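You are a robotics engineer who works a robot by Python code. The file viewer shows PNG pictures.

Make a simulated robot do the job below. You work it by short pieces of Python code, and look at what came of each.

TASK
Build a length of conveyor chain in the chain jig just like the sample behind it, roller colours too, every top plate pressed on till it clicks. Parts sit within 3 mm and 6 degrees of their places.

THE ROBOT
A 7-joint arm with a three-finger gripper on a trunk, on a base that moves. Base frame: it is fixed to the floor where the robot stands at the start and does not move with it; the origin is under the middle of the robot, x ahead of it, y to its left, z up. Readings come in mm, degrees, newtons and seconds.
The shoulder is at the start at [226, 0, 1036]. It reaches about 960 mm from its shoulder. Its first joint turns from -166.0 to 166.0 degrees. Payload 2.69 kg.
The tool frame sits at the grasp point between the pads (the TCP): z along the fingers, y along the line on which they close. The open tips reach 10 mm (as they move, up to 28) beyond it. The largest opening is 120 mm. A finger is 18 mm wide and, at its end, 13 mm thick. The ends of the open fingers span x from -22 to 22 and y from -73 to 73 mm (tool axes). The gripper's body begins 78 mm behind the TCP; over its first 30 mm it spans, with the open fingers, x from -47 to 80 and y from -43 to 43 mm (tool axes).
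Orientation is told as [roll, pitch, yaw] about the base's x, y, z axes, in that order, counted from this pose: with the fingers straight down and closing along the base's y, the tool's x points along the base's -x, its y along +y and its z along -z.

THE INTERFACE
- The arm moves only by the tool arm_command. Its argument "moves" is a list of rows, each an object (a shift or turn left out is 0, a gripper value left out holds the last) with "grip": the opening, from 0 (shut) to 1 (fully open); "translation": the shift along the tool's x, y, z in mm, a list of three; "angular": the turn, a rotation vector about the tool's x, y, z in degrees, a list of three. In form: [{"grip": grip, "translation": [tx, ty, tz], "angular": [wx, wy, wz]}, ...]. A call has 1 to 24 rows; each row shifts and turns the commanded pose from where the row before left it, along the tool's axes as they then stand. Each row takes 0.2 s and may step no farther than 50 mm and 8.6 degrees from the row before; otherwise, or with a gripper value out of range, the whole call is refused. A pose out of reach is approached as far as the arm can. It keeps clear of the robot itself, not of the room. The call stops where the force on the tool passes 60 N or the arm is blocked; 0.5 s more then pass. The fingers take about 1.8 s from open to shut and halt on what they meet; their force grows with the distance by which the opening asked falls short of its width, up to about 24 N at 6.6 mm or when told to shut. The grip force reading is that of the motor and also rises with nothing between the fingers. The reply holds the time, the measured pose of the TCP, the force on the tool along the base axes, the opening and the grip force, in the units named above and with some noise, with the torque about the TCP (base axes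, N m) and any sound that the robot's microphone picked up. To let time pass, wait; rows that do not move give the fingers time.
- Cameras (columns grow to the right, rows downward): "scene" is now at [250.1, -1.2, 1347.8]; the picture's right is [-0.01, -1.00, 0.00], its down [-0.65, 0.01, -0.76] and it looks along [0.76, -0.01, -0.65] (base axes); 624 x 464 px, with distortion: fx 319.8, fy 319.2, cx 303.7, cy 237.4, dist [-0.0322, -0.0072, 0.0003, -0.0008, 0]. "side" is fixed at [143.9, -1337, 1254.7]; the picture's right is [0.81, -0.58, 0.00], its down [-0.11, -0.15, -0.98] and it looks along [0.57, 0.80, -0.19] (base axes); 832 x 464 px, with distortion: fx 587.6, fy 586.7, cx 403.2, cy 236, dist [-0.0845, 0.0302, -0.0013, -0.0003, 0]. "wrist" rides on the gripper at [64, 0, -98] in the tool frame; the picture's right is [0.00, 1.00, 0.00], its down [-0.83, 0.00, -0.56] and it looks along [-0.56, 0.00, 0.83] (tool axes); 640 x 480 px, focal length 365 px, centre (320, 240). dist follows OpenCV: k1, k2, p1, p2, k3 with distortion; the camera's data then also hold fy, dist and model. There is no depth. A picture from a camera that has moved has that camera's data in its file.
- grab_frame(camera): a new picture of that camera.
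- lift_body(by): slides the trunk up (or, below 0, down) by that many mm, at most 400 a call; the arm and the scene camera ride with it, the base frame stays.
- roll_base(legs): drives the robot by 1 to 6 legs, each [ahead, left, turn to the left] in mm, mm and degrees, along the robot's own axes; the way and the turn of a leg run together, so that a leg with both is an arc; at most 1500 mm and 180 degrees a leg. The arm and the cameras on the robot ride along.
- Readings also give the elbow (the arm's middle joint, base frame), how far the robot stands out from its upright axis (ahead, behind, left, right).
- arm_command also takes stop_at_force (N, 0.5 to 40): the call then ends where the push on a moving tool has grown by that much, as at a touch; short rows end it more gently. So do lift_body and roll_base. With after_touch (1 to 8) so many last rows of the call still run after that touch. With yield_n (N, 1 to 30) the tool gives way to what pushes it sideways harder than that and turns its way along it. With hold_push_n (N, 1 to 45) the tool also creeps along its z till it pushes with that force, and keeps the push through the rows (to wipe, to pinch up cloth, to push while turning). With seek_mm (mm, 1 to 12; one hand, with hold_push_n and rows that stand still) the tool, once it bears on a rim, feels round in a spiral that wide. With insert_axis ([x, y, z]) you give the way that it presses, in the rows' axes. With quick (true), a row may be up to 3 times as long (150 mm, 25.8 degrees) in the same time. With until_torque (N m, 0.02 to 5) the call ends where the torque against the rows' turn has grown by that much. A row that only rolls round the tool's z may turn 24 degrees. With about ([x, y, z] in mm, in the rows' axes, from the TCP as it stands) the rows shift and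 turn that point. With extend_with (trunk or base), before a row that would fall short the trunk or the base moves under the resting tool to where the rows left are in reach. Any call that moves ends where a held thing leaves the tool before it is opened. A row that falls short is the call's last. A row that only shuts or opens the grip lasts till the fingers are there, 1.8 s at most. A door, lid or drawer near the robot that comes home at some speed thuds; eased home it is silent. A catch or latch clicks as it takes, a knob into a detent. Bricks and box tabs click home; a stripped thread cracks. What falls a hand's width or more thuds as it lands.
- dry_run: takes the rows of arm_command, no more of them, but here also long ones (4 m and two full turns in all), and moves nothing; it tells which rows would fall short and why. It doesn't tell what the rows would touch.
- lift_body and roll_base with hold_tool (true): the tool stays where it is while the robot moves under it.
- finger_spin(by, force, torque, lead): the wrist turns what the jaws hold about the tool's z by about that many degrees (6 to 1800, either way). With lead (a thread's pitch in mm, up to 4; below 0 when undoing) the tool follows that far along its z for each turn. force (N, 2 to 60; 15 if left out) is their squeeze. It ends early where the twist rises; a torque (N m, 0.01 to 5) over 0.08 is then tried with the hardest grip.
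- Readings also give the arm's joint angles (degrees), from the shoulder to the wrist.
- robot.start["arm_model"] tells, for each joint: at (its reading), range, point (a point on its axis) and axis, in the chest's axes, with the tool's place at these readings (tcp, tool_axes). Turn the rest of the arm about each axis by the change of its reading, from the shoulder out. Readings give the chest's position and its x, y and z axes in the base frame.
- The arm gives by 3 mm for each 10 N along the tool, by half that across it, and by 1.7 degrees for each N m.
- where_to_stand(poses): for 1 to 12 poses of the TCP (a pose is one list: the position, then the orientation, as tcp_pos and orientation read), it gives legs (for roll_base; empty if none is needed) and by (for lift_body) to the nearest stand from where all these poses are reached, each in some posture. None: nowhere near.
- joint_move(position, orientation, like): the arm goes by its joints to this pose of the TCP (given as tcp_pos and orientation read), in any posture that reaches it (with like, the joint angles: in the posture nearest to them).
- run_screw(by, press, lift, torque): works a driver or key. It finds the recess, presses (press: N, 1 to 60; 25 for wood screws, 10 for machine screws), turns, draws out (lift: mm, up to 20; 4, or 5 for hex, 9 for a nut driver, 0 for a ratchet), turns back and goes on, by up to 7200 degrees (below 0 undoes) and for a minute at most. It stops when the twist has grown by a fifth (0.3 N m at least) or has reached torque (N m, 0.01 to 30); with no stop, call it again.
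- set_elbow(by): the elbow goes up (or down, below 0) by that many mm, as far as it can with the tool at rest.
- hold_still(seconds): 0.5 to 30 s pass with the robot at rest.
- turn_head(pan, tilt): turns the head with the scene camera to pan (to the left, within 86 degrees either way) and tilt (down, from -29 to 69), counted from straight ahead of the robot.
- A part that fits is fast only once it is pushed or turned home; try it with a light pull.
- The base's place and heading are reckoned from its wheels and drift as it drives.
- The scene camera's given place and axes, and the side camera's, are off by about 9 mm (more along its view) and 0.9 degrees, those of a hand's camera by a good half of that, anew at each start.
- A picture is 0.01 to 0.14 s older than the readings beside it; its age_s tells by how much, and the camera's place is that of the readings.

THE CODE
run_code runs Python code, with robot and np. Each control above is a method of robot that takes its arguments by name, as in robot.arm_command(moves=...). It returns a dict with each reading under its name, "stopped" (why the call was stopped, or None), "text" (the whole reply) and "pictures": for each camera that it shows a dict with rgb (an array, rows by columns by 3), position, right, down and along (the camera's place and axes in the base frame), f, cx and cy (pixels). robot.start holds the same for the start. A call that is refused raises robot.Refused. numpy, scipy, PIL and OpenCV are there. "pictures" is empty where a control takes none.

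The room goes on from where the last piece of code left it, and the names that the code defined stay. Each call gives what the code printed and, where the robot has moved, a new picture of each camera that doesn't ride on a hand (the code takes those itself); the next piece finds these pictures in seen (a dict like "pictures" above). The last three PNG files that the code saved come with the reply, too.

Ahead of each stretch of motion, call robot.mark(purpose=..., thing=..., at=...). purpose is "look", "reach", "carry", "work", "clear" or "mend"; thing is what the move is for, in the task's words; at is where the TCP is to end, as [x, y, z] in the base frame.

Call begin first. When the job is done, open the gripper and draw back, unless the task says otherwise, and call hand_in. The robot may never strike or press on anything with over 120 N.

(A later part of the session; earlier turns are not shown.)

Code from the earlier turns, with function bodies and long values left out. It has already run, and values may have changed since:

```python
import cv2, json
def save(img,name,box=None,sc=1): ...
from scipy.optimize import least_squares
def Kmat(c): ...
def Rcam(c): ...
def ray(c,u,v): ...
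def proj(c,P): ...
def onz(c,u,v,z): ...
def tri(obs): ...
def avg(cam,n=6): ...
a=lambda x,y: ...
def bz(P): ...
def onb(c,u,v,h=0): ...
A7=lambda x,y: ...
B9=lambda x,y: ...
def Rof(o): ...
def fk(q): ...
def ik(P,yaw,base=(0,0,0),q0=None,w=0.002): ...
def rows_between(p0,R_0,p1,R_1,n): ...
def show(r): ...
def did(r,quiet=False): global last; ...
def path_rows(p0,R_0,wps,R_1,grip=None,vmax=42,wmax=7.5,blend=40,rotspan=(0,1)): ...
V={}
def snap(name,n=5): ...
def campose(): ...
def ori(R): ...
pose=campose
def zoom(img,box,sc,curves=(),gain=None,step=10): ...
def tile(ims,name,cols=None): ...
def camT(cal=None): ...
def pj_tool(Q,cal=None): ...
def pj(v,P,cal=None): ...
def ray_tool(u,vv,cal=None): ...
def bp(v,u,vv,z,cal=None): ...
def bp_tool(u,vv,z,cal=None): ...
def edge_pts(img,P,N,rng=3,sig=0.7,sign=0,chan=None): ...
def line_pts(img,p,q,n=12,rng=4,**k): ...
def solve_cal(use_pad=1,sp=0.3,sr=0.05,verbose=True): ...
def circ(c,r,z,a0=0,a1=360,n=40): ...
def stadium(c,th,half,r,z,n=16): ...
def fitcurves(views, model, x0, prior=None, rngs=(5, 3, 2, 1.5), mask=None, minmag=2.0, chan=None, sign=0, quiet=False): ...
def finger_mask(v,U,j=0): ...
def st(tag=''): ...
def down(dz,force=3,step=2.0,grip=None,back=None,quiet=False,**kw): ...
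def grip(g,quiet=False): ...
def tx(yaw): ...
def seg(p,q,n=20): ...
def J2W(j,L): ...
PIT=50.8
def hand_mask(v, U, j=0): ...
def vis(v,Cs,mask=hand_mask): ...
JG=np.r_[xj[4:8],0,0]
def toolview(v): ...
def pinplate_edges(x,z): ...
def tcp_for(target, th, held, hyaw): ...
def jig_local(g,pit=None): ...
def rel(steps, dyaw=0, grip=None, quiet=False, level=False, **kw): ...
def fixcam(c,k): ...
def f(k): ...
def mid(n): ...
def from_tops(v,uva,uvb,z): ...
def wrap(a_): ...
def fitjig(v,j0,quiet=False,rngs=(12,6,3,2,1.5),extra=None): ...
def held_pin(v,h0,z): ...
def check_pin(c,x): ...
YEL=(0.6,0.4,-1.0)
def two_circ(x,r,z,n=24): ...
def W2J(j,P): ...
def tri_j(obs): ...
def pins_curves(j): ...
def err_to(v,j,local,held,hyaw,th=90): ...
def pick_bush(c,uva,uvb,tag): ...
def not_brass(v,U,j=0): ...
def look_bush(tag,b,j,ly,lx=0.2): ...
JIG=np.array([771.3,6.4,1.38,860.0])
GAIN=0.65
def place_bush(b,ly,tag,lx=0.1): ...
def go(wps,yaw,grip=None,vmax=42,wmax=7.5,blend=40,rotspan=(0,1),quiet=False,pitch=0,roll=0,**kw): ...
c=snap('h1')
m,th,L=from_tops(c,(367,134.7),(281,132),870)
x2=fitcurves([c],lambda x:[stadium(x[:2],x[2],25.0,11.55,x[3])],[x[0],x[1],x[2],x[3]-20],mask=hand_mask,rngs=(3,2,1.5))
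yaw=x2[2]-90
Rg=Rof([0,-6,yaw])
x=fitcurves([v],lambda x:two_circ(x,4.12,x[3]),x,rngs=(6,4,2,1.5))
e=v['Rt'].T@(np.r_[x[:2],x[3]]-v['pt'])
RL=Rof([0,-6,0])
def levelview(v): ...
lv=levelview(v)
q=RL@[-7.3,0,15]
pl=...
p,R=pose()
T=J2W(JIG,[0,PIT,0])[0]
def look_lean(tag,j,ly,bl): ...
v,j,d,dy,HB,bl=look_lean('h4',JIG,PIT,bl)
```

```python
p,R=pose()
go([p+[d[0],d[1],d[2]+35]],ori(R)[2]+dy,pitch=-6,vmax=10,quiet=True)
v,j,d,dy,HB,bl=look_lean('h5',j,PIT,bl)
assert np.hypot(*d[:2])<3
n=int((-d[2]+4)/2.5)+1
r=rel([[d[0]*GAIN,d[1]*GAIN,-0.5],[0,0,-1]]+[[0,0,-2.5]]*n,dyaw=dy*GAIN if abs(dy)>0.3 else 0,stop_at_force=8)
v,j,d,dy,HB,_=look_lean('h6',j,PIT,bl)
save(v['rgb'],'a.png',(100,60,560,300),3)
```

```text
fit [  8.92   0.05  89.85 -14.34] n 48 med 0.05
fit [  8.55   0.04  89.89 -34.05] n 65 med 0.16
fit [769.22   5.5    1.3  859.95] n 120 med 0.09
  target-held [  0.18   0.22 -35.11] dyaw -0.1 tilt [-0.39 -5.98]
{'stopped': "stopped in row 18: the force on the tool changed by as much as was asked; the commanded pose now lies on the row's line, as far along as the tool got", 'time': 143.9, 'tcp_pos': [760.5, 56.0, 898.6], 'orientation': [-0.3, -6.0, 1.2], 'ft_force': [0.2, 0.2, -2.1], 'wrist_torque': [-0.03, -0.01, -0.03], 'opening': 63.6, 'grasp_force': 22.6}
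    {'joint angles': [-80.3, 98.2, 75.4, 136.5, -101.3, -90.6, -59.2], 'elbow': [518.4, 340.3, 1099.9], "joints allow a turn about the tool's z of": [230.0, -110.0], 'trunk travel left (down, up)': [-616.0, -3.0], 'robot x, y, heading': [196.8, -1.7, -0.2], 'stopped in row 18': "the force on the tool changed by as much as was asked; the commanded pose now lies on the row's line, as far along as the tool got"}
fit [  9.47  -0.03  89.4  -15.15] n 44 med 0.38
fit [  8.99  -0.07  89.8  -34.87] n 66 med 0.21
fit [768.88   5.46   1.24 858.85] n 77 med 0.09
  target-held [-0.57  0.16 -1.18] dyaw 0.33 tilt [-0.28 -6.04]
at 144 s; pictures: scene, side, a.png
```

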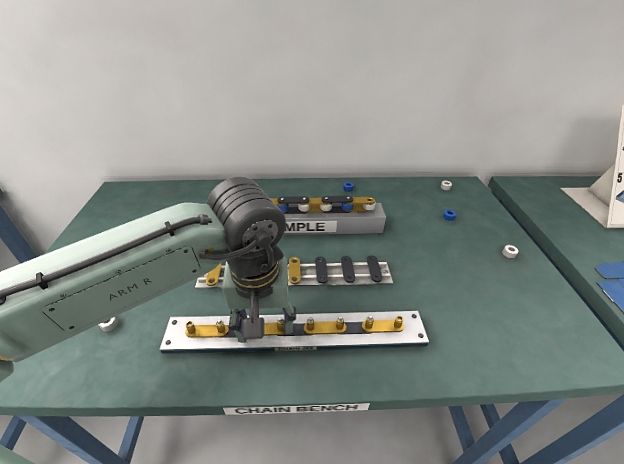

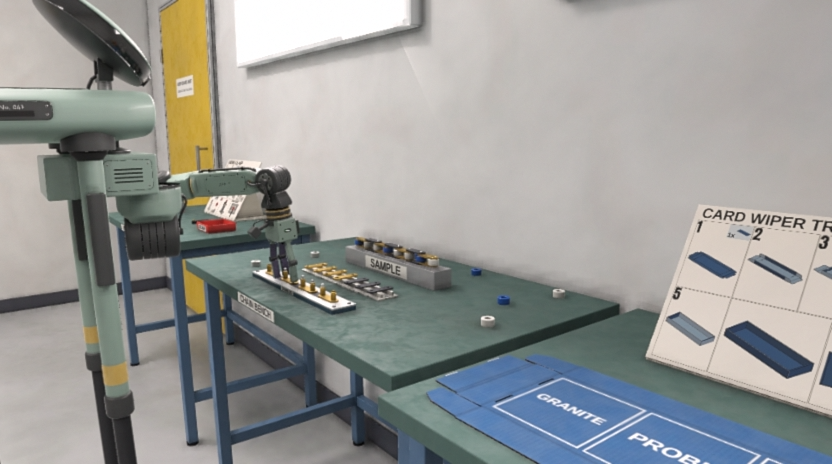

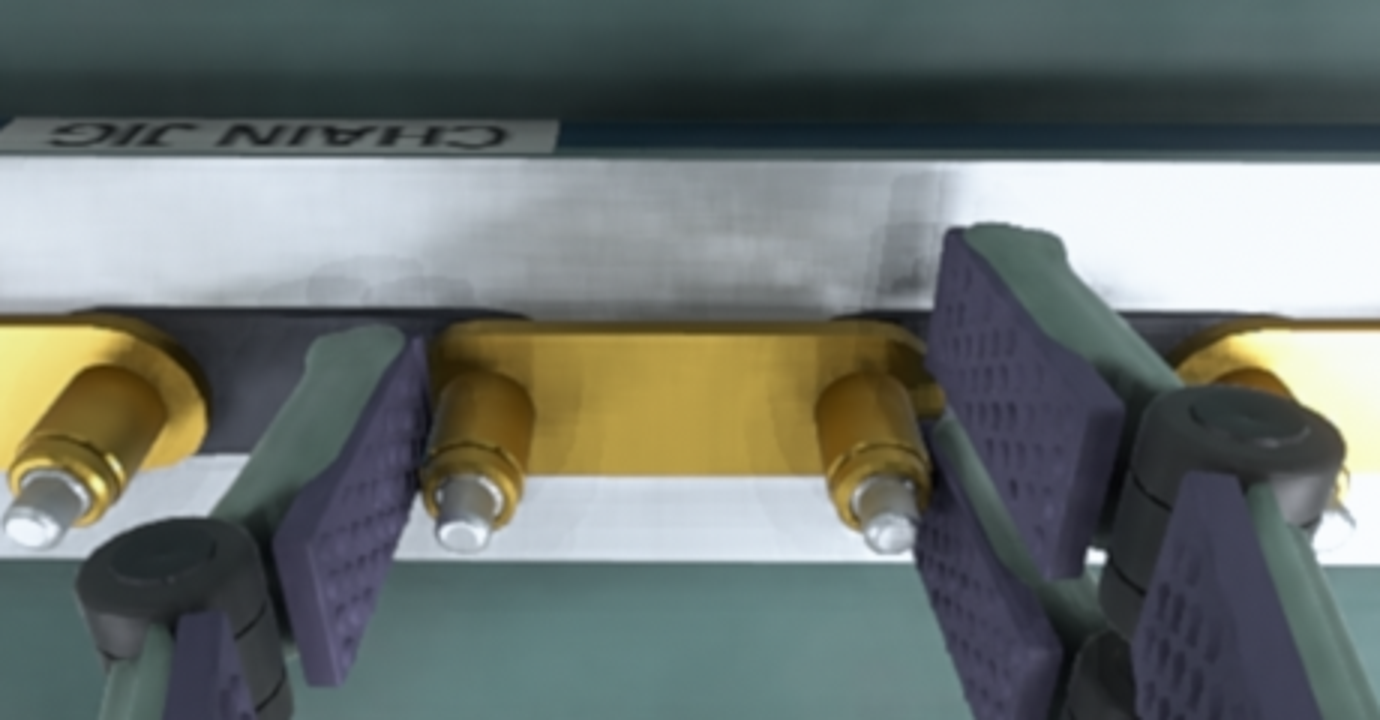

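```python
for nm,uv in(('e1',(232.5,277)),('g1',(71.5,192.5)),('d1',(370,229.5))):
    v=V[nm];p=bp(v,*uv,863)
    fitcurves([v],lambda x:[circ(x[:2],x[2],863),circ(x[:2],x[3],863)],[p[0],p[1],14.5,6.6],rngs=(3,2,1.5))
robot.mark(purpose='clear',thing='fourth bush plate',at=[761,56,950])
grip(76/120,True)
robot.mark(purpose='reach',thing='white roller (front left)',at=[791,345,882])
p,R=pose()
go([[p[0],p[1],958],[790,345,930]],1.3,blend=25,rotspan=(0.2,1),grip=None) if 0 else None
rows=path_rows(p,R,[[p[0],p[1],958],[790,345,930]],Rof([0,0,1.3]),None,blend=25,rotspan=(0.2,1))
rows[3]['grip']=46/120
did(robot.arm_command(moves=rows));st()
c=snap('i1');save(c['rgb'],'a.png',sc=2)
```

```text
fit [993.43 351.8   14.17   6.52] n 80 med 0.13
fit [ 971.63 -479.78   14.18    6.61] n 80 med 0.15
fit [1248.29 -143.18   14.27    6.65] n 80 med 0.2
{'stopped': None, 'time': 147.3, 'tcp_pos': [793.8, 343.8, 927.9], 'orientation': [0.0, 0.2, 1.0], 'ft_force': [0.3, 0.7, 0.5], 'wrist_torque': [-0.01, 0.01, -0.01], 'opening': 46.0, 'grasp_force': 0.0}
    {'joint angles': [-93.2, 97.9, 78.4, 98.7, -99.8, -100.3, -8.4], 'elbow': [439.7, 356.0, 1092.9], "joints allow a turn about the tool's z of": [180.0, -160.0], 'trunk travel left (down, up)': [-616.0, -3.0], 'robot x, y, heading': [196.8, -1.7, -0.2]}
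 pose [792.87 344.15 928.02] [-0.07  0.07  1.14]
at 147 s; pictures: scene, side, a.png
```

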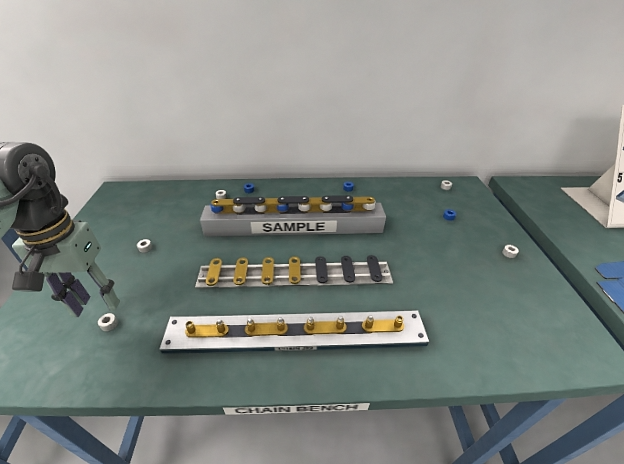

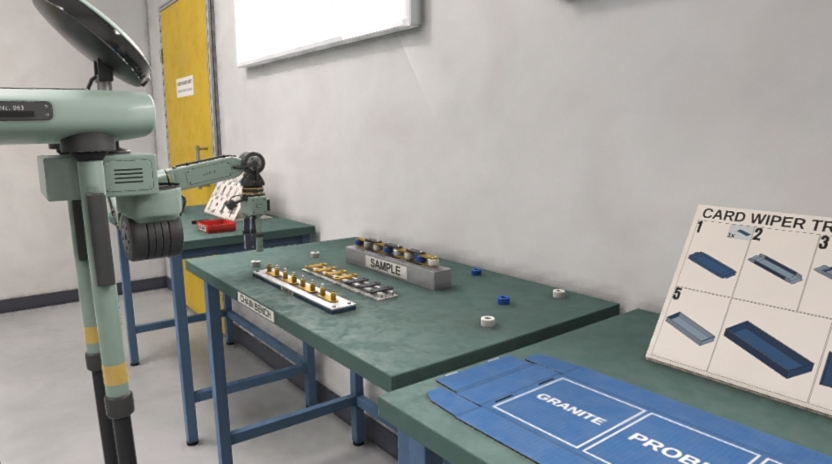

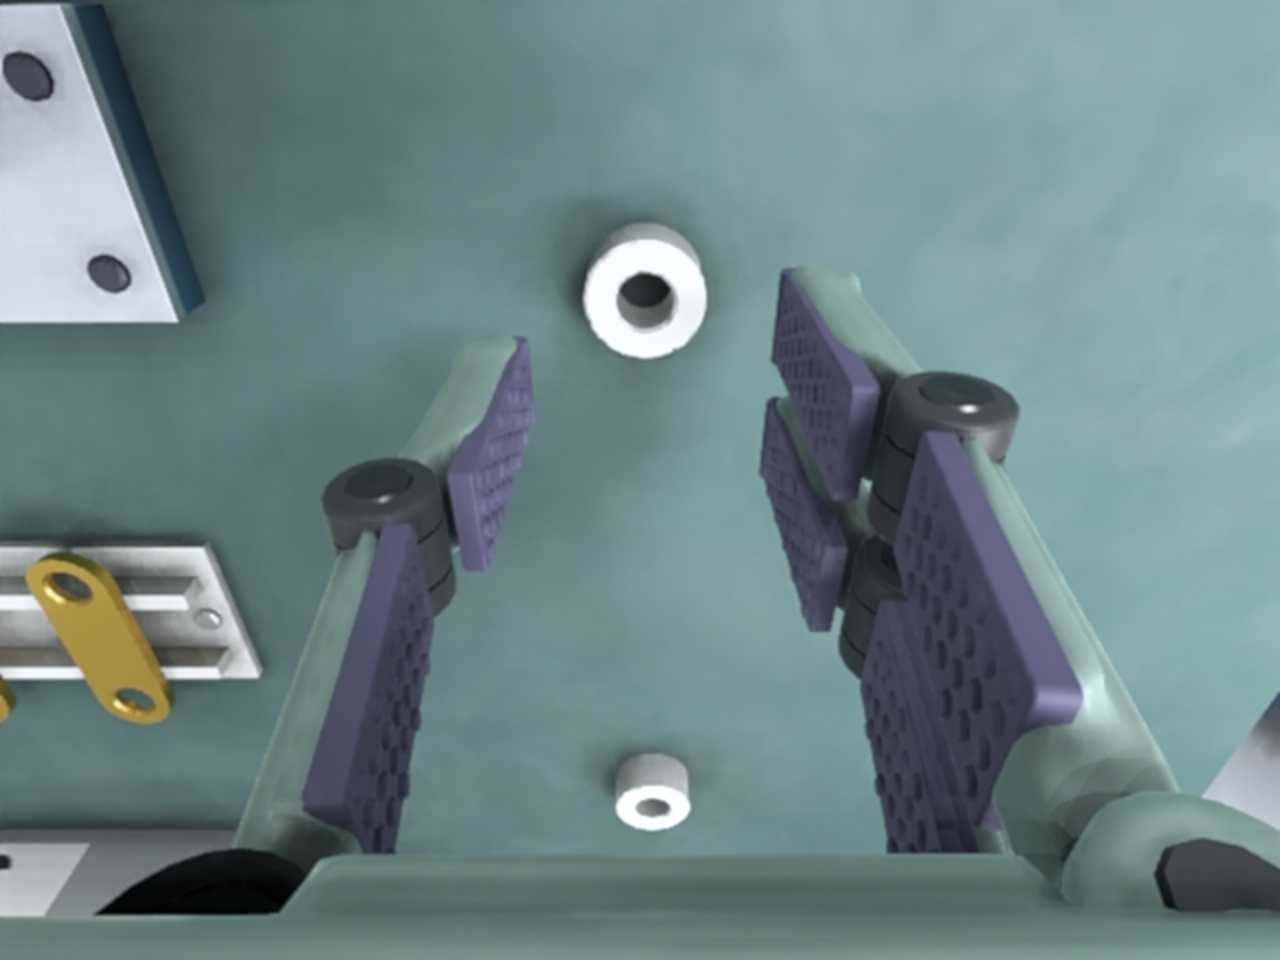

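```python
def ring(x,z): return [circ(x[:2],14.2,z),circ(x[:2],6.6,z)]
def pick_roller(c,uv,tag):
    p=bp(c,*uv,863)
    x=fitcurves([c],lambda x:ring(x,863),p[:2],rngs=(4,3,2,1.5),mask=hand_mask)
    yaw=ori(c['Rt'])[2]
    go([[x[0],x[1],908],[x[0],x[1],887]],yaw,vmax=25,blend=10,quiet=True);st()
    v=snap(tag)
    x=fitcurves([v],lambda x:ring(x,x[2]),np.r_[x,863],rngs=(8,4,2,1.5),mask=hand_mask,prior=[50,50,0.5])
    e=v['Rt'].T@(x-v['pt']);print('in tool',e)
    tile([zoom(v['rgb'],(230,120,420,280),3,vis(v,ring(x,x[2])))],'b.png')
    assert np.abs(e[:2]).max()<4.5 and 18<e[2]<30
    r=did(robot.arm_command(moves=[{'translation':[e[0],e[1]-0.3,e[2]-19],'grip':39/120},{'grip':23/120}]))
    assert 26<r['opening']<31
    v=snap(tag+'g');b=fitcurves([toolview(v)],lambda x:ring(x,x[2]),[0,0.3,19],rngs=(5,3,2,1.5),prior=[50,50,0.5],mask=hand_mask)
    tile([zoom(v['rgb'],(230,120,420,280),3,vis(toolview(v),ring(b,b[2])))],'c.png')
    return b
b=pick_roller(c,(322.7,149.5),'i2')
robot.mark(purpose='carry',thing='white roller onto the second bush from the left',at=[768,132,897])
p,R=pose();T=J2W(JIG,[0,2.5*PIT,0])[0]
go([[p[0],p[1],950],[T[0]-0.5,T[1]-1.5,948]],1.3,blend=35);st()
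c=snap('i3');save(c['rgb'],'a.png',sc=2)
```

```text
fit [789.52 343.33] n 79 med 0.11
 pose [789.84 342.01 887.01] [0.04 0.08 1.21]
fit [789.36 342.49 862.81] n 83 med 0.18
in tool [ 0.43  0.47 24.2 ]
{'stopped': None, 'time': 149.1, 'tcp_pos': [789.1, 342.1, 882.9], 'orientation': [0.1, 0.2, 1.0], 'ft_force': [0.3, -0.6, 0.4], 'wrist_torque': [-0.02, 0.01, -0.03], 'opening': 28.1, 'grasp_force': 15.8}
    {'joint angles': [-94.5, 94.4, 82.1, 101.6, -96.0, -97.0, -9.1], 'elbow': [428.9, 357.4, 1072.2], "joints allow a turn about the tool's z of": [180.0, -160.0], 'trunk travel left (down, up)': [-616.0, -3.0], 'robot x, y, heading': [196.8, -1.7, -0.2]}
fit [-0.31  0.25 19.72] n 66 med 0.19
{'stopped': None, 'time': 151.4, 'tcp_pos': [766.1, 130.9, 948.4], 'orientation': [0.1, 0.2, 1.0], 'ft_force': [0.4, 0.6, 0.4], 'wrist_torque': [-0.02, 0.01, 0.02], 'opening': 28.1, 'grasp_force': 15.1}
    {'joint angles': [-87.3, 105.1, 73.2, 124.8, -112.1, -94.7, -41.9], 'elbow': [472.2, 343.0, 1139.0], "joints allow a turn about the tool's z of": [220.0, -50.0], 'trunk travel left (down, up)': [-616.0, -3.0], 'robot x, y, heading': [196.8, -1.7, -0.2]}
 pose [765.26 130.02 948.59] [-0.05  0.19  1.27]
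at 151 s; pictures: scene, side, b.png, c.png, a.png
```

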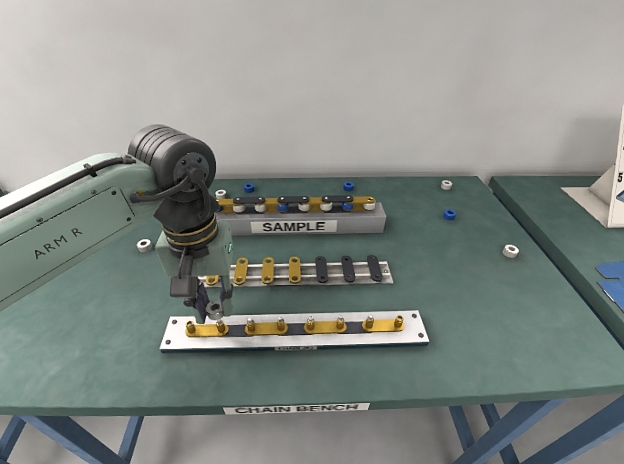

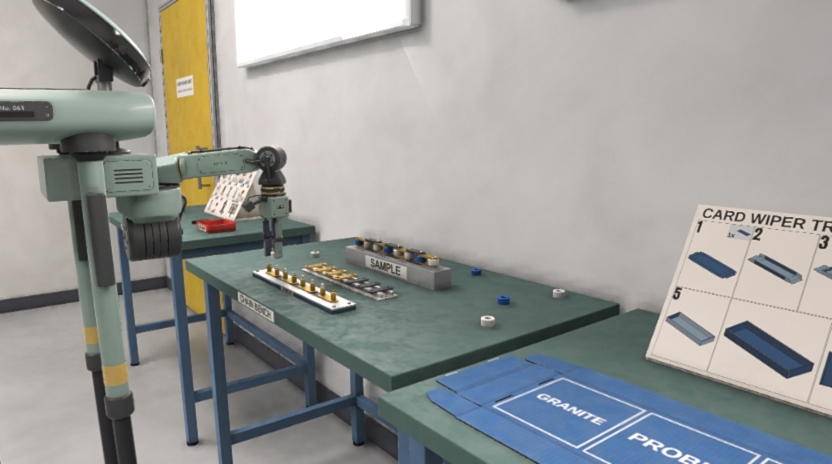

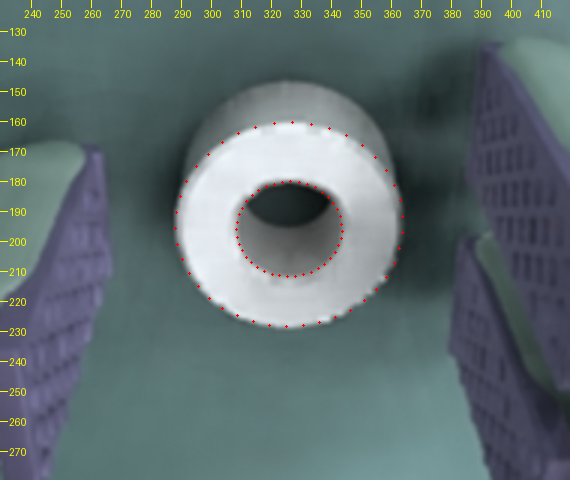

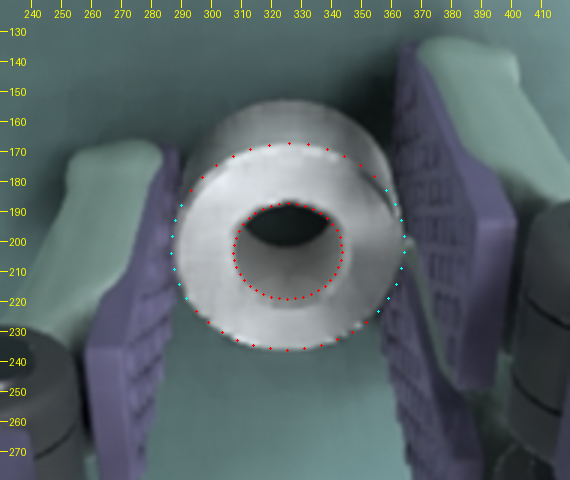

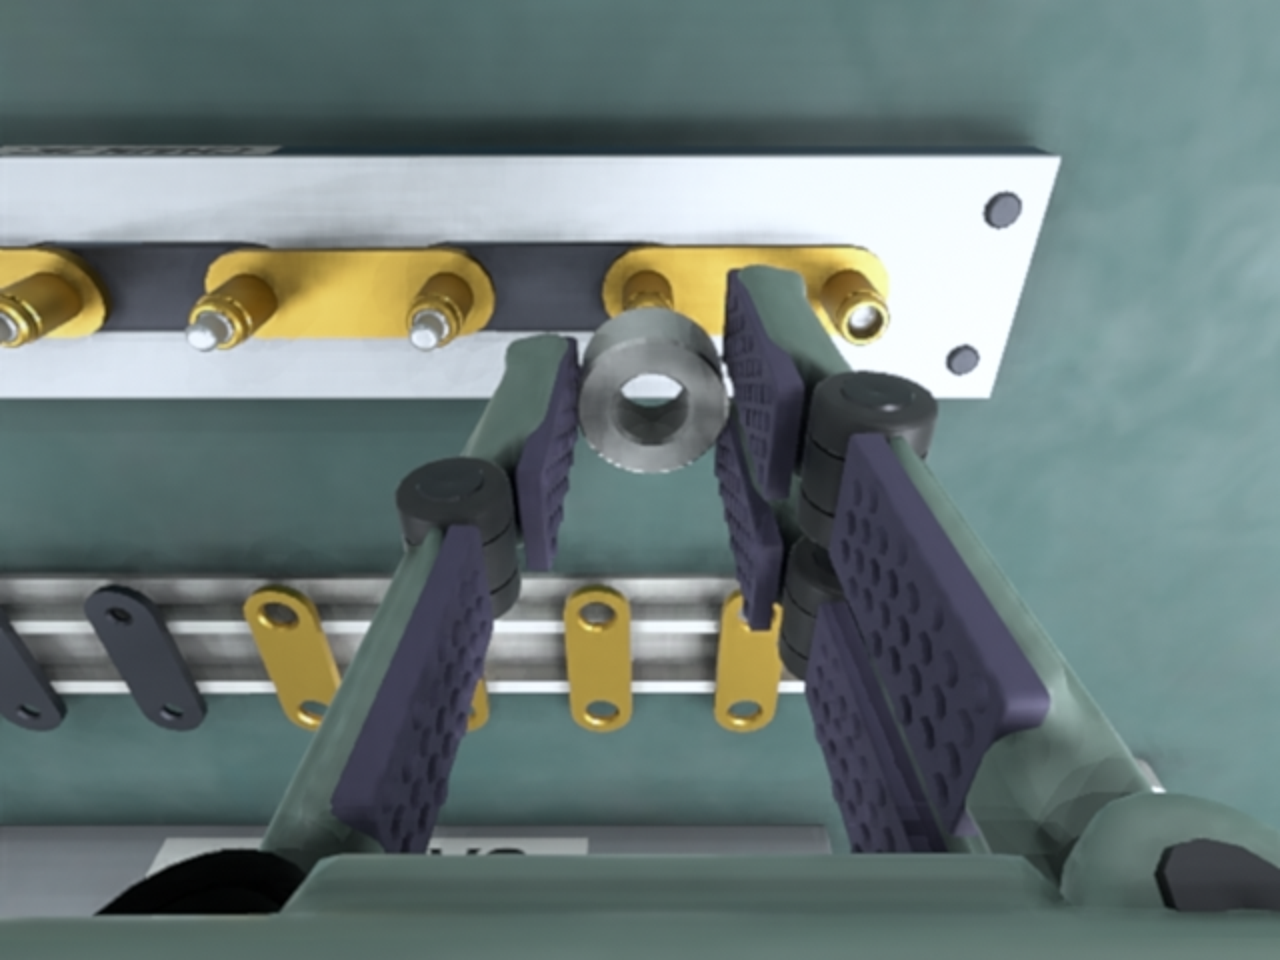

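```python
STATE={'roll':[None]*8,'brass':[False]*4,'black':[False]*3}
def py(i): return (3.5-i)*PIT
ZP=3.4;ZR=18.6;ZBT=22.6;ZKT=26.4
def chain_model():
    # (local curve, channel, top height of the feature); and occluding solids
    Lh,Wh=JG[2],JG[3]
    Cs=[(seg([-Wh,-Lh+3,0],[-Wh,Lh-3,0],80),None,0),(seg([Wh,-Lh+3,0],[Wh,Lh-3,0],80),None,0),(seg([-Wh+3,-Lh,0],[Wh-3,-Lh,0],14),None,0),(seg([-Wh+3,Lh,0],[Wh-3,Lh,0],14),None,0)]
    Oc=[]
    for i in range(8):
        sgn=1 if i%2==0 else -1
        if STATE['roll'][i] is None:
            Cs.append((circ([0,py(i)-0.4*sgn],11.55,ZP,90*sgn-60,90*sgn+60,12),YEL,ZP))
            Oc.append((np.r_[circ([0,py(i)],6.6,ZP),circ([0,py(i)],6.6,24)],24))
        else:
            Cs.append((circ([0,py(i)],14.2,ZR,n=24),None,ZR))
            Oc.append((np.r_[circ([0,py(i)],14.6,ZP),circ([0,py(i)],14.6,ZR)],ZR))
            Oc.append((np.r_[circ([0,py(i)],6.3,ZR),circ([0,py(i)],6.3,24)],24))
        if 0<i<7: Oc.append((np.r_[circ([0,py(i)],4.2,23),circ([0,py(i)],4.2,31)],31))
    for k in range(4):
        if STATE['brass'][k]:
            cy=py(2*k+0.5);Cs.append((stadium([0,cy],90,25.0,11.55,ZBT),YEL,ZBT));Oc.append((np.r_[stadium([0,cy],90,25,12,ZBT),stadium([0,cy],90,25,12,ZBT-3.2)],ZBT))
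    for k in range(3):
        if STATE['black'][k]:
            cy=py(2*k+1.5);Cs.append((stadium([0,cy],90,25.0,11.55,ZKT),None,ZKT));Oc.append((np.r_[stadium([0,cy],90,25,12,ZKT),stadium([0,cy],90,25,12,ZKT-3.2)],ZKT))
    return Cs,Oc
def fitchain(v,j0,rngs=(12,6,3,2,1.5),draw=None,quiet=False):
    Cs,Oc=chain_model();x=np.array(j0,float)
    for it,rng in enumerate(rngs):
        T=[];dots=[]
        hulls=[(cv2.convexHull(np.clip(pj(v,J2W(x,O)),-3000,3000).astype(np.float32)),zt) for O,zt in Oc if ((J2W(x,O)-v['pt'])@v['Rt']-camT()[0]).dot(camT()[1][2]).min()>20]
        for ci,(C,ch,zt) in enumerate(Cs):
            Pw=J2W(x,C);dep=((Pw-v['pt'])@v['Rt']-camT()[0]).dot(camT()[1][2])
            U=pj(v,Pw);ok=(dep>20)&(U[:,0]>4)&(U[:,0]<635)&(U[:,1]>4)&(U[:,1]<424)
            if not ok.any(): continue
            ok&=hand_mask(v,U)
            for H,zo in hulls:
                if zo>zt+0.5: ok&=np.array([o and cv2.pointPolygonTest(H,(float(u[0]),float(u[1])),True)<-1.5 for u,o in zip(U,ok)])
            t=np.gradient(U,axis=0);t/=np.linalg.norm(t,axis=1)[:,None]+1e-9;N=np.c_[-t[:,1],t[:,0]]
            rr=rng if (ci<4 or ch is not None) else min(rng,6)
            Q,m=edge_pts(v['rgb'],U,N,rr,chan=ch);ok&=m>5
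            if ok.any(): T.append((C[ok],Q[ok],N[ok]))
        C=np.concatenate([t[0] for t in T]);Q=np.concatenate([t[1] for t in T]);N=np.concatenate([t[2] for t in T])
        r=least_squares(lambda x:np.r_[((pj(v,J2W(x,C))-Q)*N).sum(1),(x-j0)/[20,20,3,20]],x,loss='cauchy',f_scale=max(0.4,rng/4));x=r.x
    sd=0.4*np.sqrt(np.diag(np.linalg.inv(r.jac.T@r.jac)))
    if not quiet: print('chain',x,'sd',sd,'n',len(C),'med',np.median(np.abs(r.fun)).round(2))
    if draw:
        tops=[(pj(v,J2W(x,circ([0,py(i)],2.3,31,n=14))),'magenta') for i in range(1,7)]
        tile([zoom(v['rgb'],draw[1],draw[2],[pj(v,J2W(x,C))]+tops,step=40)],draw[0])
    return x
def held_roller(v,b):
    b=fitcurves([toolview(v)],lambda x:ring(x,x[2]),b,rngs=(2,1.5),prior=[1,1,0.1],mask=hand_mask,quiet=True)
    v['held']=[np.r_[circ(b,14.6,b[2]),circ(b,14.6,b[2]+15.3)]];return b
print(held_roller(c,b))
j=fitchain(c,JIG,draw=('a.png',(0,50,640,260),2.3))
j_=fitjig(c,JIG,extra=not_brass)
```

```text
[-0.37  0.26 19.73]
chain [769.57   3.09   1.29 860.54] sd [0.06 0.06 0.02 0.11] n 123 med 0.17
fit [769.69   3.46   1.29 860.02] n 120 med 0.08
at 151 s; pictures: a.png
```

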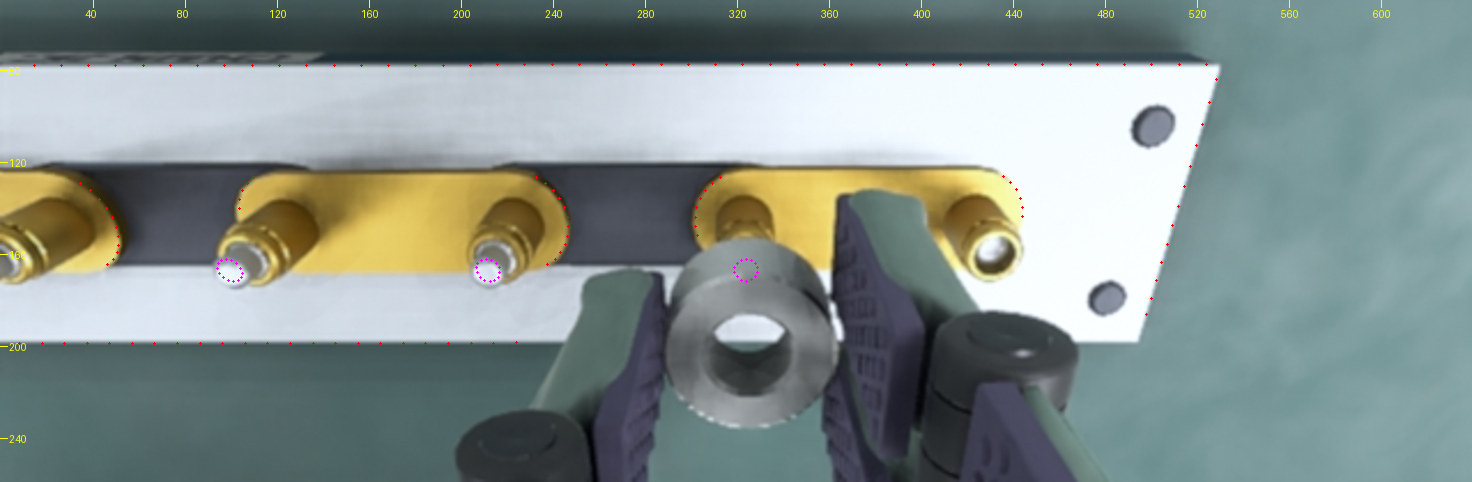

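```python
def look_roll(tag,b,j,i,draw=None):
    v=snap(tag);v['held']=[np.r_[circ(b,14.6,b[2]),circ(b,14.6,b[2]+15.3)]]
    j=fitchain(v,j,draw=draw);HB=[b[0],b[1],b[2]+15.2]
    d=J2W(j,[0.15,py(i),0])[0]-(v['pt']+v['Rt']@np.array(HB));print('  target-held',d,'tilt',ori(v['Rt'])[:2]);return v,j,d
def place_roller(b,i,tag):
    v=snap(tag);b=held_roller(v,b);print('held',b)
    v,j,d=look_roll(tag+'0',b,JIG,i)
    assert np.hypot(*d[:2])<10
    p,R=pose()
    r=go([p+[d[0],d[1],d[2]+37],p+[d[0],d[1],d[2]+28]],j[2],vmax=6,blend=4,quiet=True,stop_at_force=6)
    v,j,d=look_roll(tag+'1',b,j,i)
    assert np.hypot(*d[:2])<3.2
    n=int((-d[2]+0)/2.5)+1
    r=rel([[d[0]*0.8,d[1]*0.8,-0.5],[0,0,-1]]+[[0,0,-2.5]]*n,stop_at_force=7)
    v,j,d=look_roll(tag+'2',b,j,i,draw=('a.png',(100,70,560,270),3))
    return j,d
j,d=place_roller(b,1,'i4')
```

```text
held [-0.36  0.26 19.73]
chain [769.56   3.09   1.29 860.56] sd [0.06 0.06 0.02 0.11] n 123 med 0.18
  target-held [  1.35  -0.19 -53.11] tilt [-0.05  0.19]
chain [769.89   6.29   1.32 859.83] sd [0.06 0.05 0.02 0.09] n 111 med 0.13
  target-held [ -0.39  -0.04 -27.12] tilt [-0.01 -0.42]
{'stopped': "stopped in row 13: the force on the tool changed by as much as was asked; the commanded pose now lies on the row's line, as far along as the tool got", 'time': 156.2, 'tcp_pos': [766.6, 131.8, 901.3], 'orientation': [0.0, -0.4, 1.0], 'ft_force': [0.5, -1.0, 1.3], 'wrist_torque': [0.01, -0.01, -0.01], 'opening': 28.1, 'grasp_force': 15.0}
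    {'joint angles': [-87.4, 101.9, 79.1, 127.7, -105.8, -91.0, -42.9], 'elbow': [474.8, 346.2, 1118.8], "joints allow a turn about the tool's z of": [210.0, -80.0], 'trunk travel left (down, up)': [-616.0, -3.0], 'robot x, y, heading': [196.8, -1.7, -0.2], 'stopped in row 13': "the force on the tool changed by as much as was asked; the commanded pose now lies on the row's line, as far along as the tool got"}
chain [769.52   5.3    1.27 859.92] sd [0.06 0.09 0.02 0.11] n 91 med 0.09
  target-held [ 0.18 -0.35 -6.62] tilt [ 0.   -0.41]
at 156 s; pictures: scene, side, a.png
```

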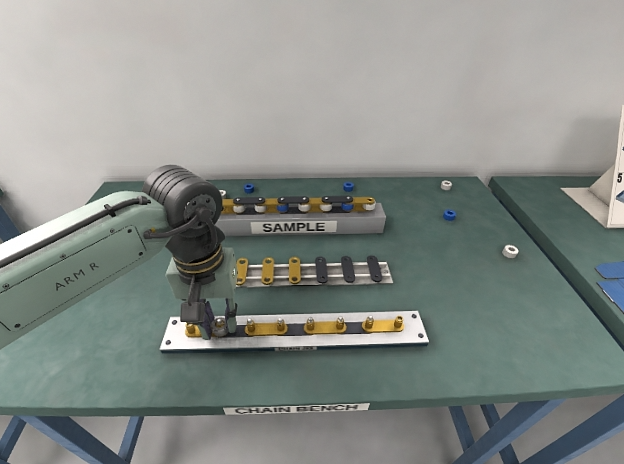

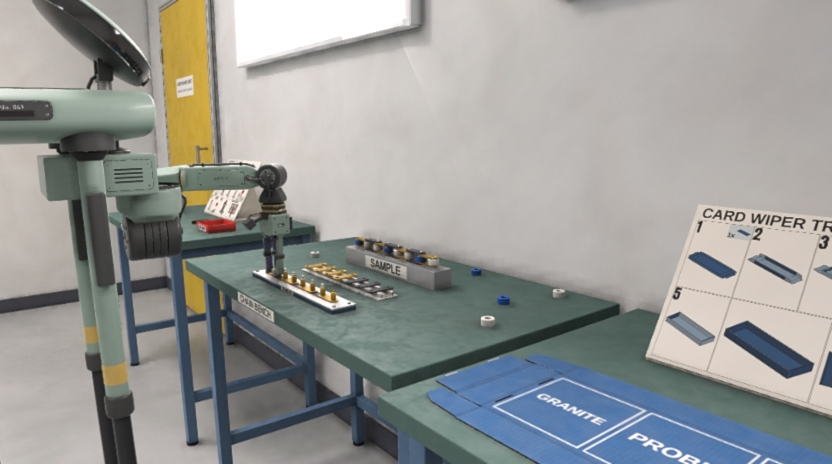

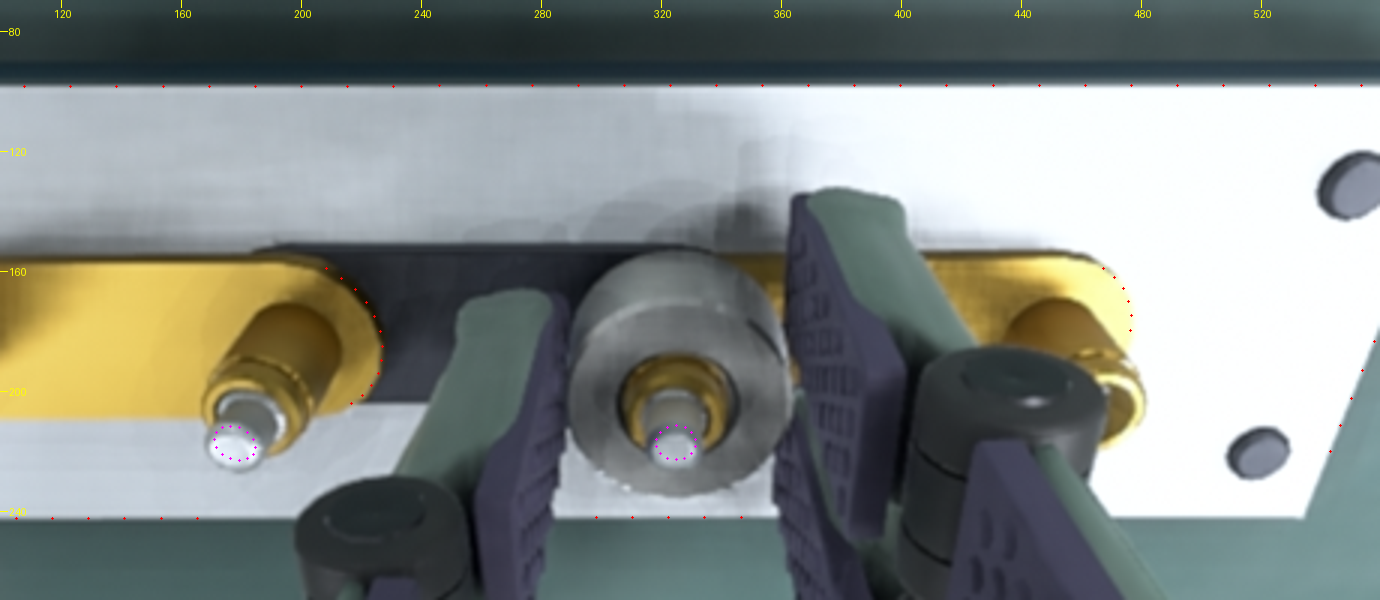

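```python
def release_roller(i,col,j,tag):
    robot.mark(purpose='clear',thing=col+' roller',at=list(np.round(J2W(j,[0,py(i),90])[0])))
    grip(35/120,True)
    v=snap(tag);jj=fitchain(v,j,quiet=True)
    x=fitcurves([v],lambda x:[circ(x[:2],14.2,x[2])],J2W(jj,[0,py(i),19.5])[0],rngs=(4,2,1.5),prior=[0.4,0.4,5],mask=hand_mask,quiet=True)
    print('roller top in jig frame',W2J(jj,x)[0]-[0,py(i),0]);STATE['roll'][i]=col
    tile([zoom(v['rgb'],(200,120,450,260),3,vis(v,[circ(x[:2],14.2,x[2])]))],'b.png')
def travel(wps,yaw,g=None,at=3,**kw):
    p,R=pose();pitch=kw.pop('pitch',0)
    rows=path_rows(p,R,wps,Rof([0,pitch,yaw]),None,**kw)
    if g is not None: rows[min(at,len(rows)-1)]['grip']=g
    for k in range(0,len(rows),24):
        dr=robot.dry_run(moves=rows[k:k+24]);assert 'every row is in reach' in dr['text'],dr['text']
        r=did(robot.arm_command(moves=rows[k:k+24]),True)
        assert not r['stopped'],r['stopped']
    return r
release_roller(1,'white',j,'i5')
robot.mark(purpose='reach',thing='white roller (left)',at=[993,351,882])
p,R=pose()
travel([[p[0],p[1],955],[992,351,928]],1.3,46/120,blend=25);st()
c=snap('j1');save(c['rgb'],'a.png')
```

```text
roller top in jig frame [ 0.9   0.42 19.23]
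 pose [993.71 350.84 929.75] [ 0.02 -0.14  1.26]
at 159 s; pictures: scene, side, b.png, a.png
```

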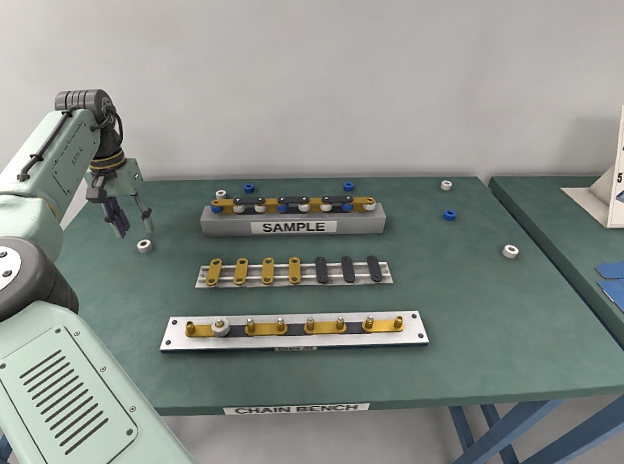

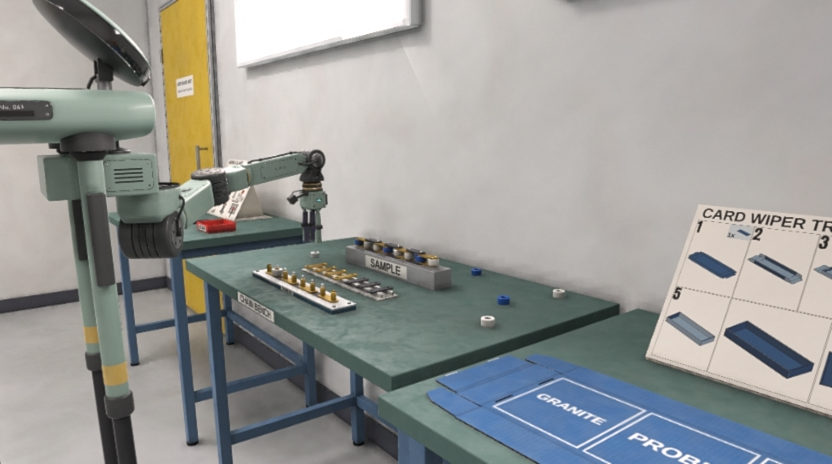

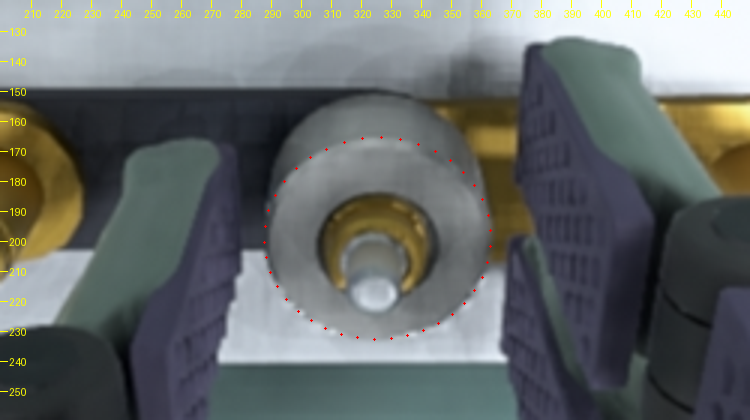

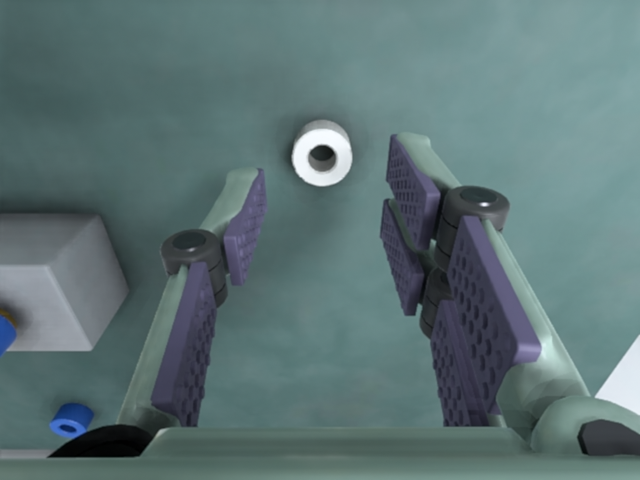

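```python
ZR=19.2;ZP=3.9
JIG=np.array([769.7,5.0,1.3,860.0])
print('blB1',bp(c,68,427,863))
b=pick_roller(c,(322,157),'j2')
robot.mark(purpose='carry',thing='white roller onto the third bush from the left',at=[768,81,899])
p,R=pose();T=J2W(JIG,[0,py(2),0])[0]
travel([[p[0],p[1],952],[T[0]-0.5,T[1],946]],1.3,blend=35);st()
j,d=place_roller(b,2,'j3')
```

```text
blB1 [1235.89  143.16  863.  ]
fit [995.2  350.02] n 80 med 0.12
 pose [995.51 350.36 887.58] [ 0.09 -0.25  1.25]
fit [995.57 350.03 862.9 ] n 83 med 0.2
in tool [ 0.05 -0.36 24.68]
{'stopped': None, 'time': 161.3, 'tcp_pos': [993.9, 348.1, 881.7], 'orientation': [0.1, -0.3, 1.1], 'ft_force': [-0.6, 0.0, 0.4], 'wrist_torque': [-0.02, 0.0, -0.01], 'opening': 27.8, 'grasp_force': 13.9}
    {'joint angles': [-58.6, 97.4, 89.8, 53.5, -95.7, -94.3, 3.5], 'elbow': [642.0, 282.9, 1085.6], "joints allow a turn about the tool's z of": [160.0, -180.0], 'trunk travel left (down, up)': [-616.0, -3.0], 'robot x, y, heading': [196.8, -1.7, -0.2]}
fit [ 0.33  0.3  18.95] n 67 med 0.19
 pose [764.32  82.03 946.59] [0.15 0.28 0.87]
held [ 0.24  0.28 18.94]
chain [769.13   5.3    1.26 860.41] sd [0.04 0.08 0.01 0.1 ] n 134 med 0.09
  target-held [  3.7   -0.91 -52.04] tilt [0.15 0.28]
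chain [770.93   5.53   1.23 860.38] sd [0.04 0.07 0.02 0.09] n 110 med 0.16
  target-held [ -0.78  -0.07 -27.74] tilt [0.21 0.22]
{'stopped': "stopped in row 13: the force on the tool changed by as much as was asked; the commanded pose now lies on the row's line, as far along as the tool got", 'time': 168.9, 'tcp_pos': [769.1, 80.1, 898.8], 'orientation': [0.1, 0.0, 1.1], 'ft_force': [-1.1, 0.1, 0.4], 'wrist_torque': [0.01, 0.0, -0.01], 'opening': 27.8, 'grasp_force': 13.7}
    {'joint angles': [-80.8, 103.4, 79.4, 129.9, -107.0, -89.4, -51.6], 'elbow': [514.1, 335.2, 1128.0], "joints allow a turn about the tool's z of": [230.0, -70.0], 'trunk travel left (down, up)': [-614.0, -1.0], 'robot x, y, heading': [196.8, -1.7, -0.2], 'stopped in row 13': "the force on the tool changed by as much as was asked; the commanded pose now lies on the row's line, as far along as the tool got"}
chain [769.73   5.1    1.26 860.82] sd [0.05 0.09 0.02 0.11] n 90 med 0.15
  target-held [-0.7   0.51 -5.08] tilt [ 0.08 -0.12]
at 169 s; pictures: scene, side, b.png, c.png, a.png
```

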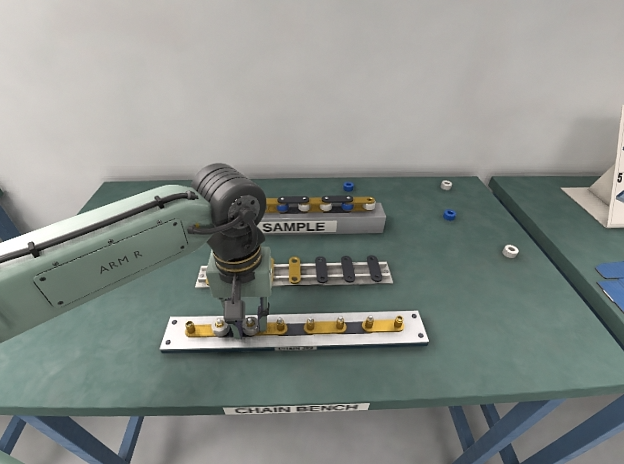

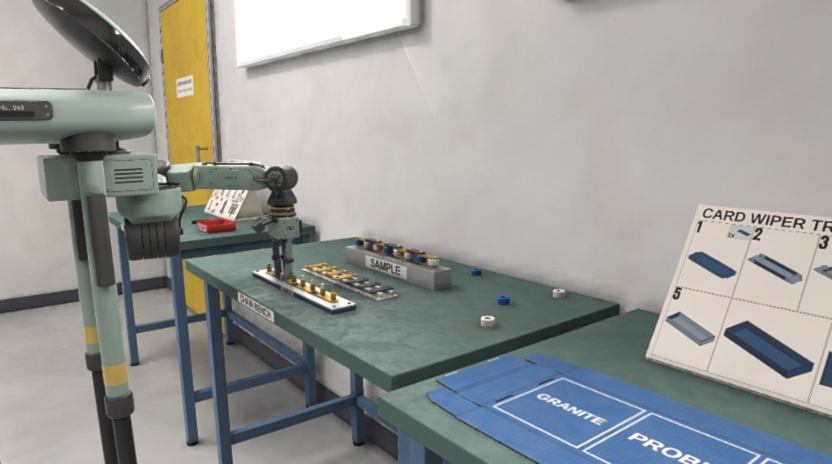

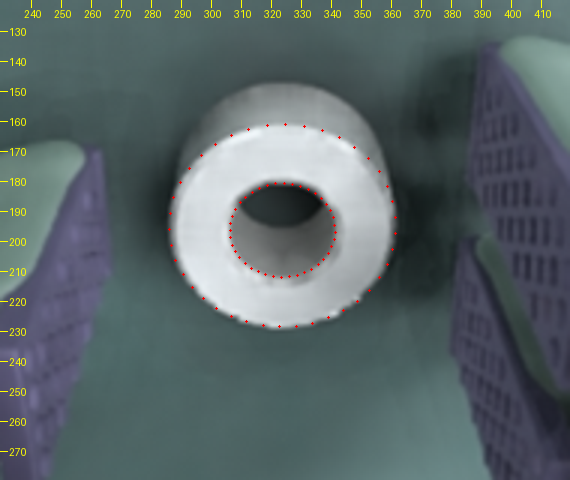

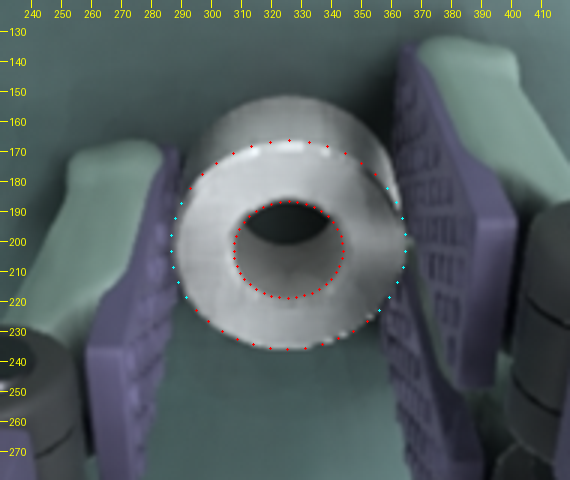

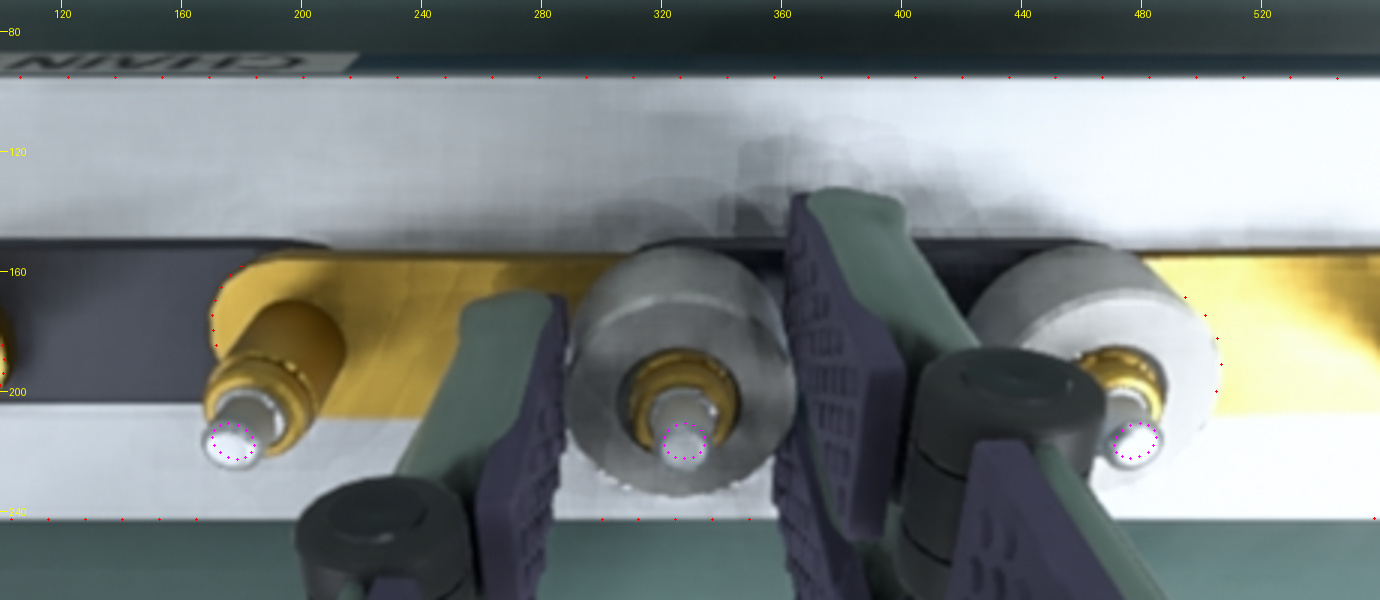

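```python
release_roller(2,'white',j,'j4')
robot.mark(purpose='reach',thing='blue roller (behind the sample, left)',at=[1239,139,882])
p,R=pose()
travel([[p[0],p[1],965],[1048,140,982]],1.3,46/120,blend=25)
did(robot.roll_base(legs=[[190,0,0]]));st()
c=snap('k1');save(c['rgb'],'a.png')
def find_roller(v,guess,col):
    I=v['rgb'].astype(int)
    m=((I[...,2]-I[...,0])>70)&(I[...,2]>120) if col=='blue' else (I.min(2)>195)
    n,lab,stt,cen=cv2.connectedComponentsWithStats(m.astype(np.uint8));g=pj(v,[guess[0],guess[1],863])[0]
    k=min([k for k in range(1,n) if 400<stt[k,4]<8000],key=lambda k:np.linalg.norm(cen[k]-g))
    x0,y0,w_,h_=stt[k,:4];uv=(x0+w_/2-0.5,y0+h_-w_*0.485)
    print('found',uv,'expected',g,bp(v,*uv,863));return uv
uv=find_roller(c,(1239,139),'blue')
```

```text
roller top in jig frame [ 1.26 -0.17 19.17]
{'stopped': None, 'time': 174.2, 'tcp_pos': [1235.5, 140.3, 981.4], 'orientation': [-0.1, 0.1, 0.9], 'ft_force': [0.1, 0.5, -0.1], 'wrist_torque': [0.0, 0.01, 0.03], 'opening': 46.2, 'grasp_force': 0.0}
    {'joint angles': [-42.9, 106.6, 87.6, 56.9, -103.0, -101.0, -17.1], 'elbow': [889.0, 203.6, 1140.5], 'trunk travel left (down, up)': [-613.0, 0.0], 'robot x, y, heading': [379.9, -5.2, -0.6]}
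 pose [1235.69  139.87  982.87] [-0.12  0.12  1.23]
found (np.float64(323.0), np.float64(132.205)) expected [321.54 128.5 ] [1241.21  139.93  863.  ]
at 174 s; pictures: scene, side, b.png, a.png
```

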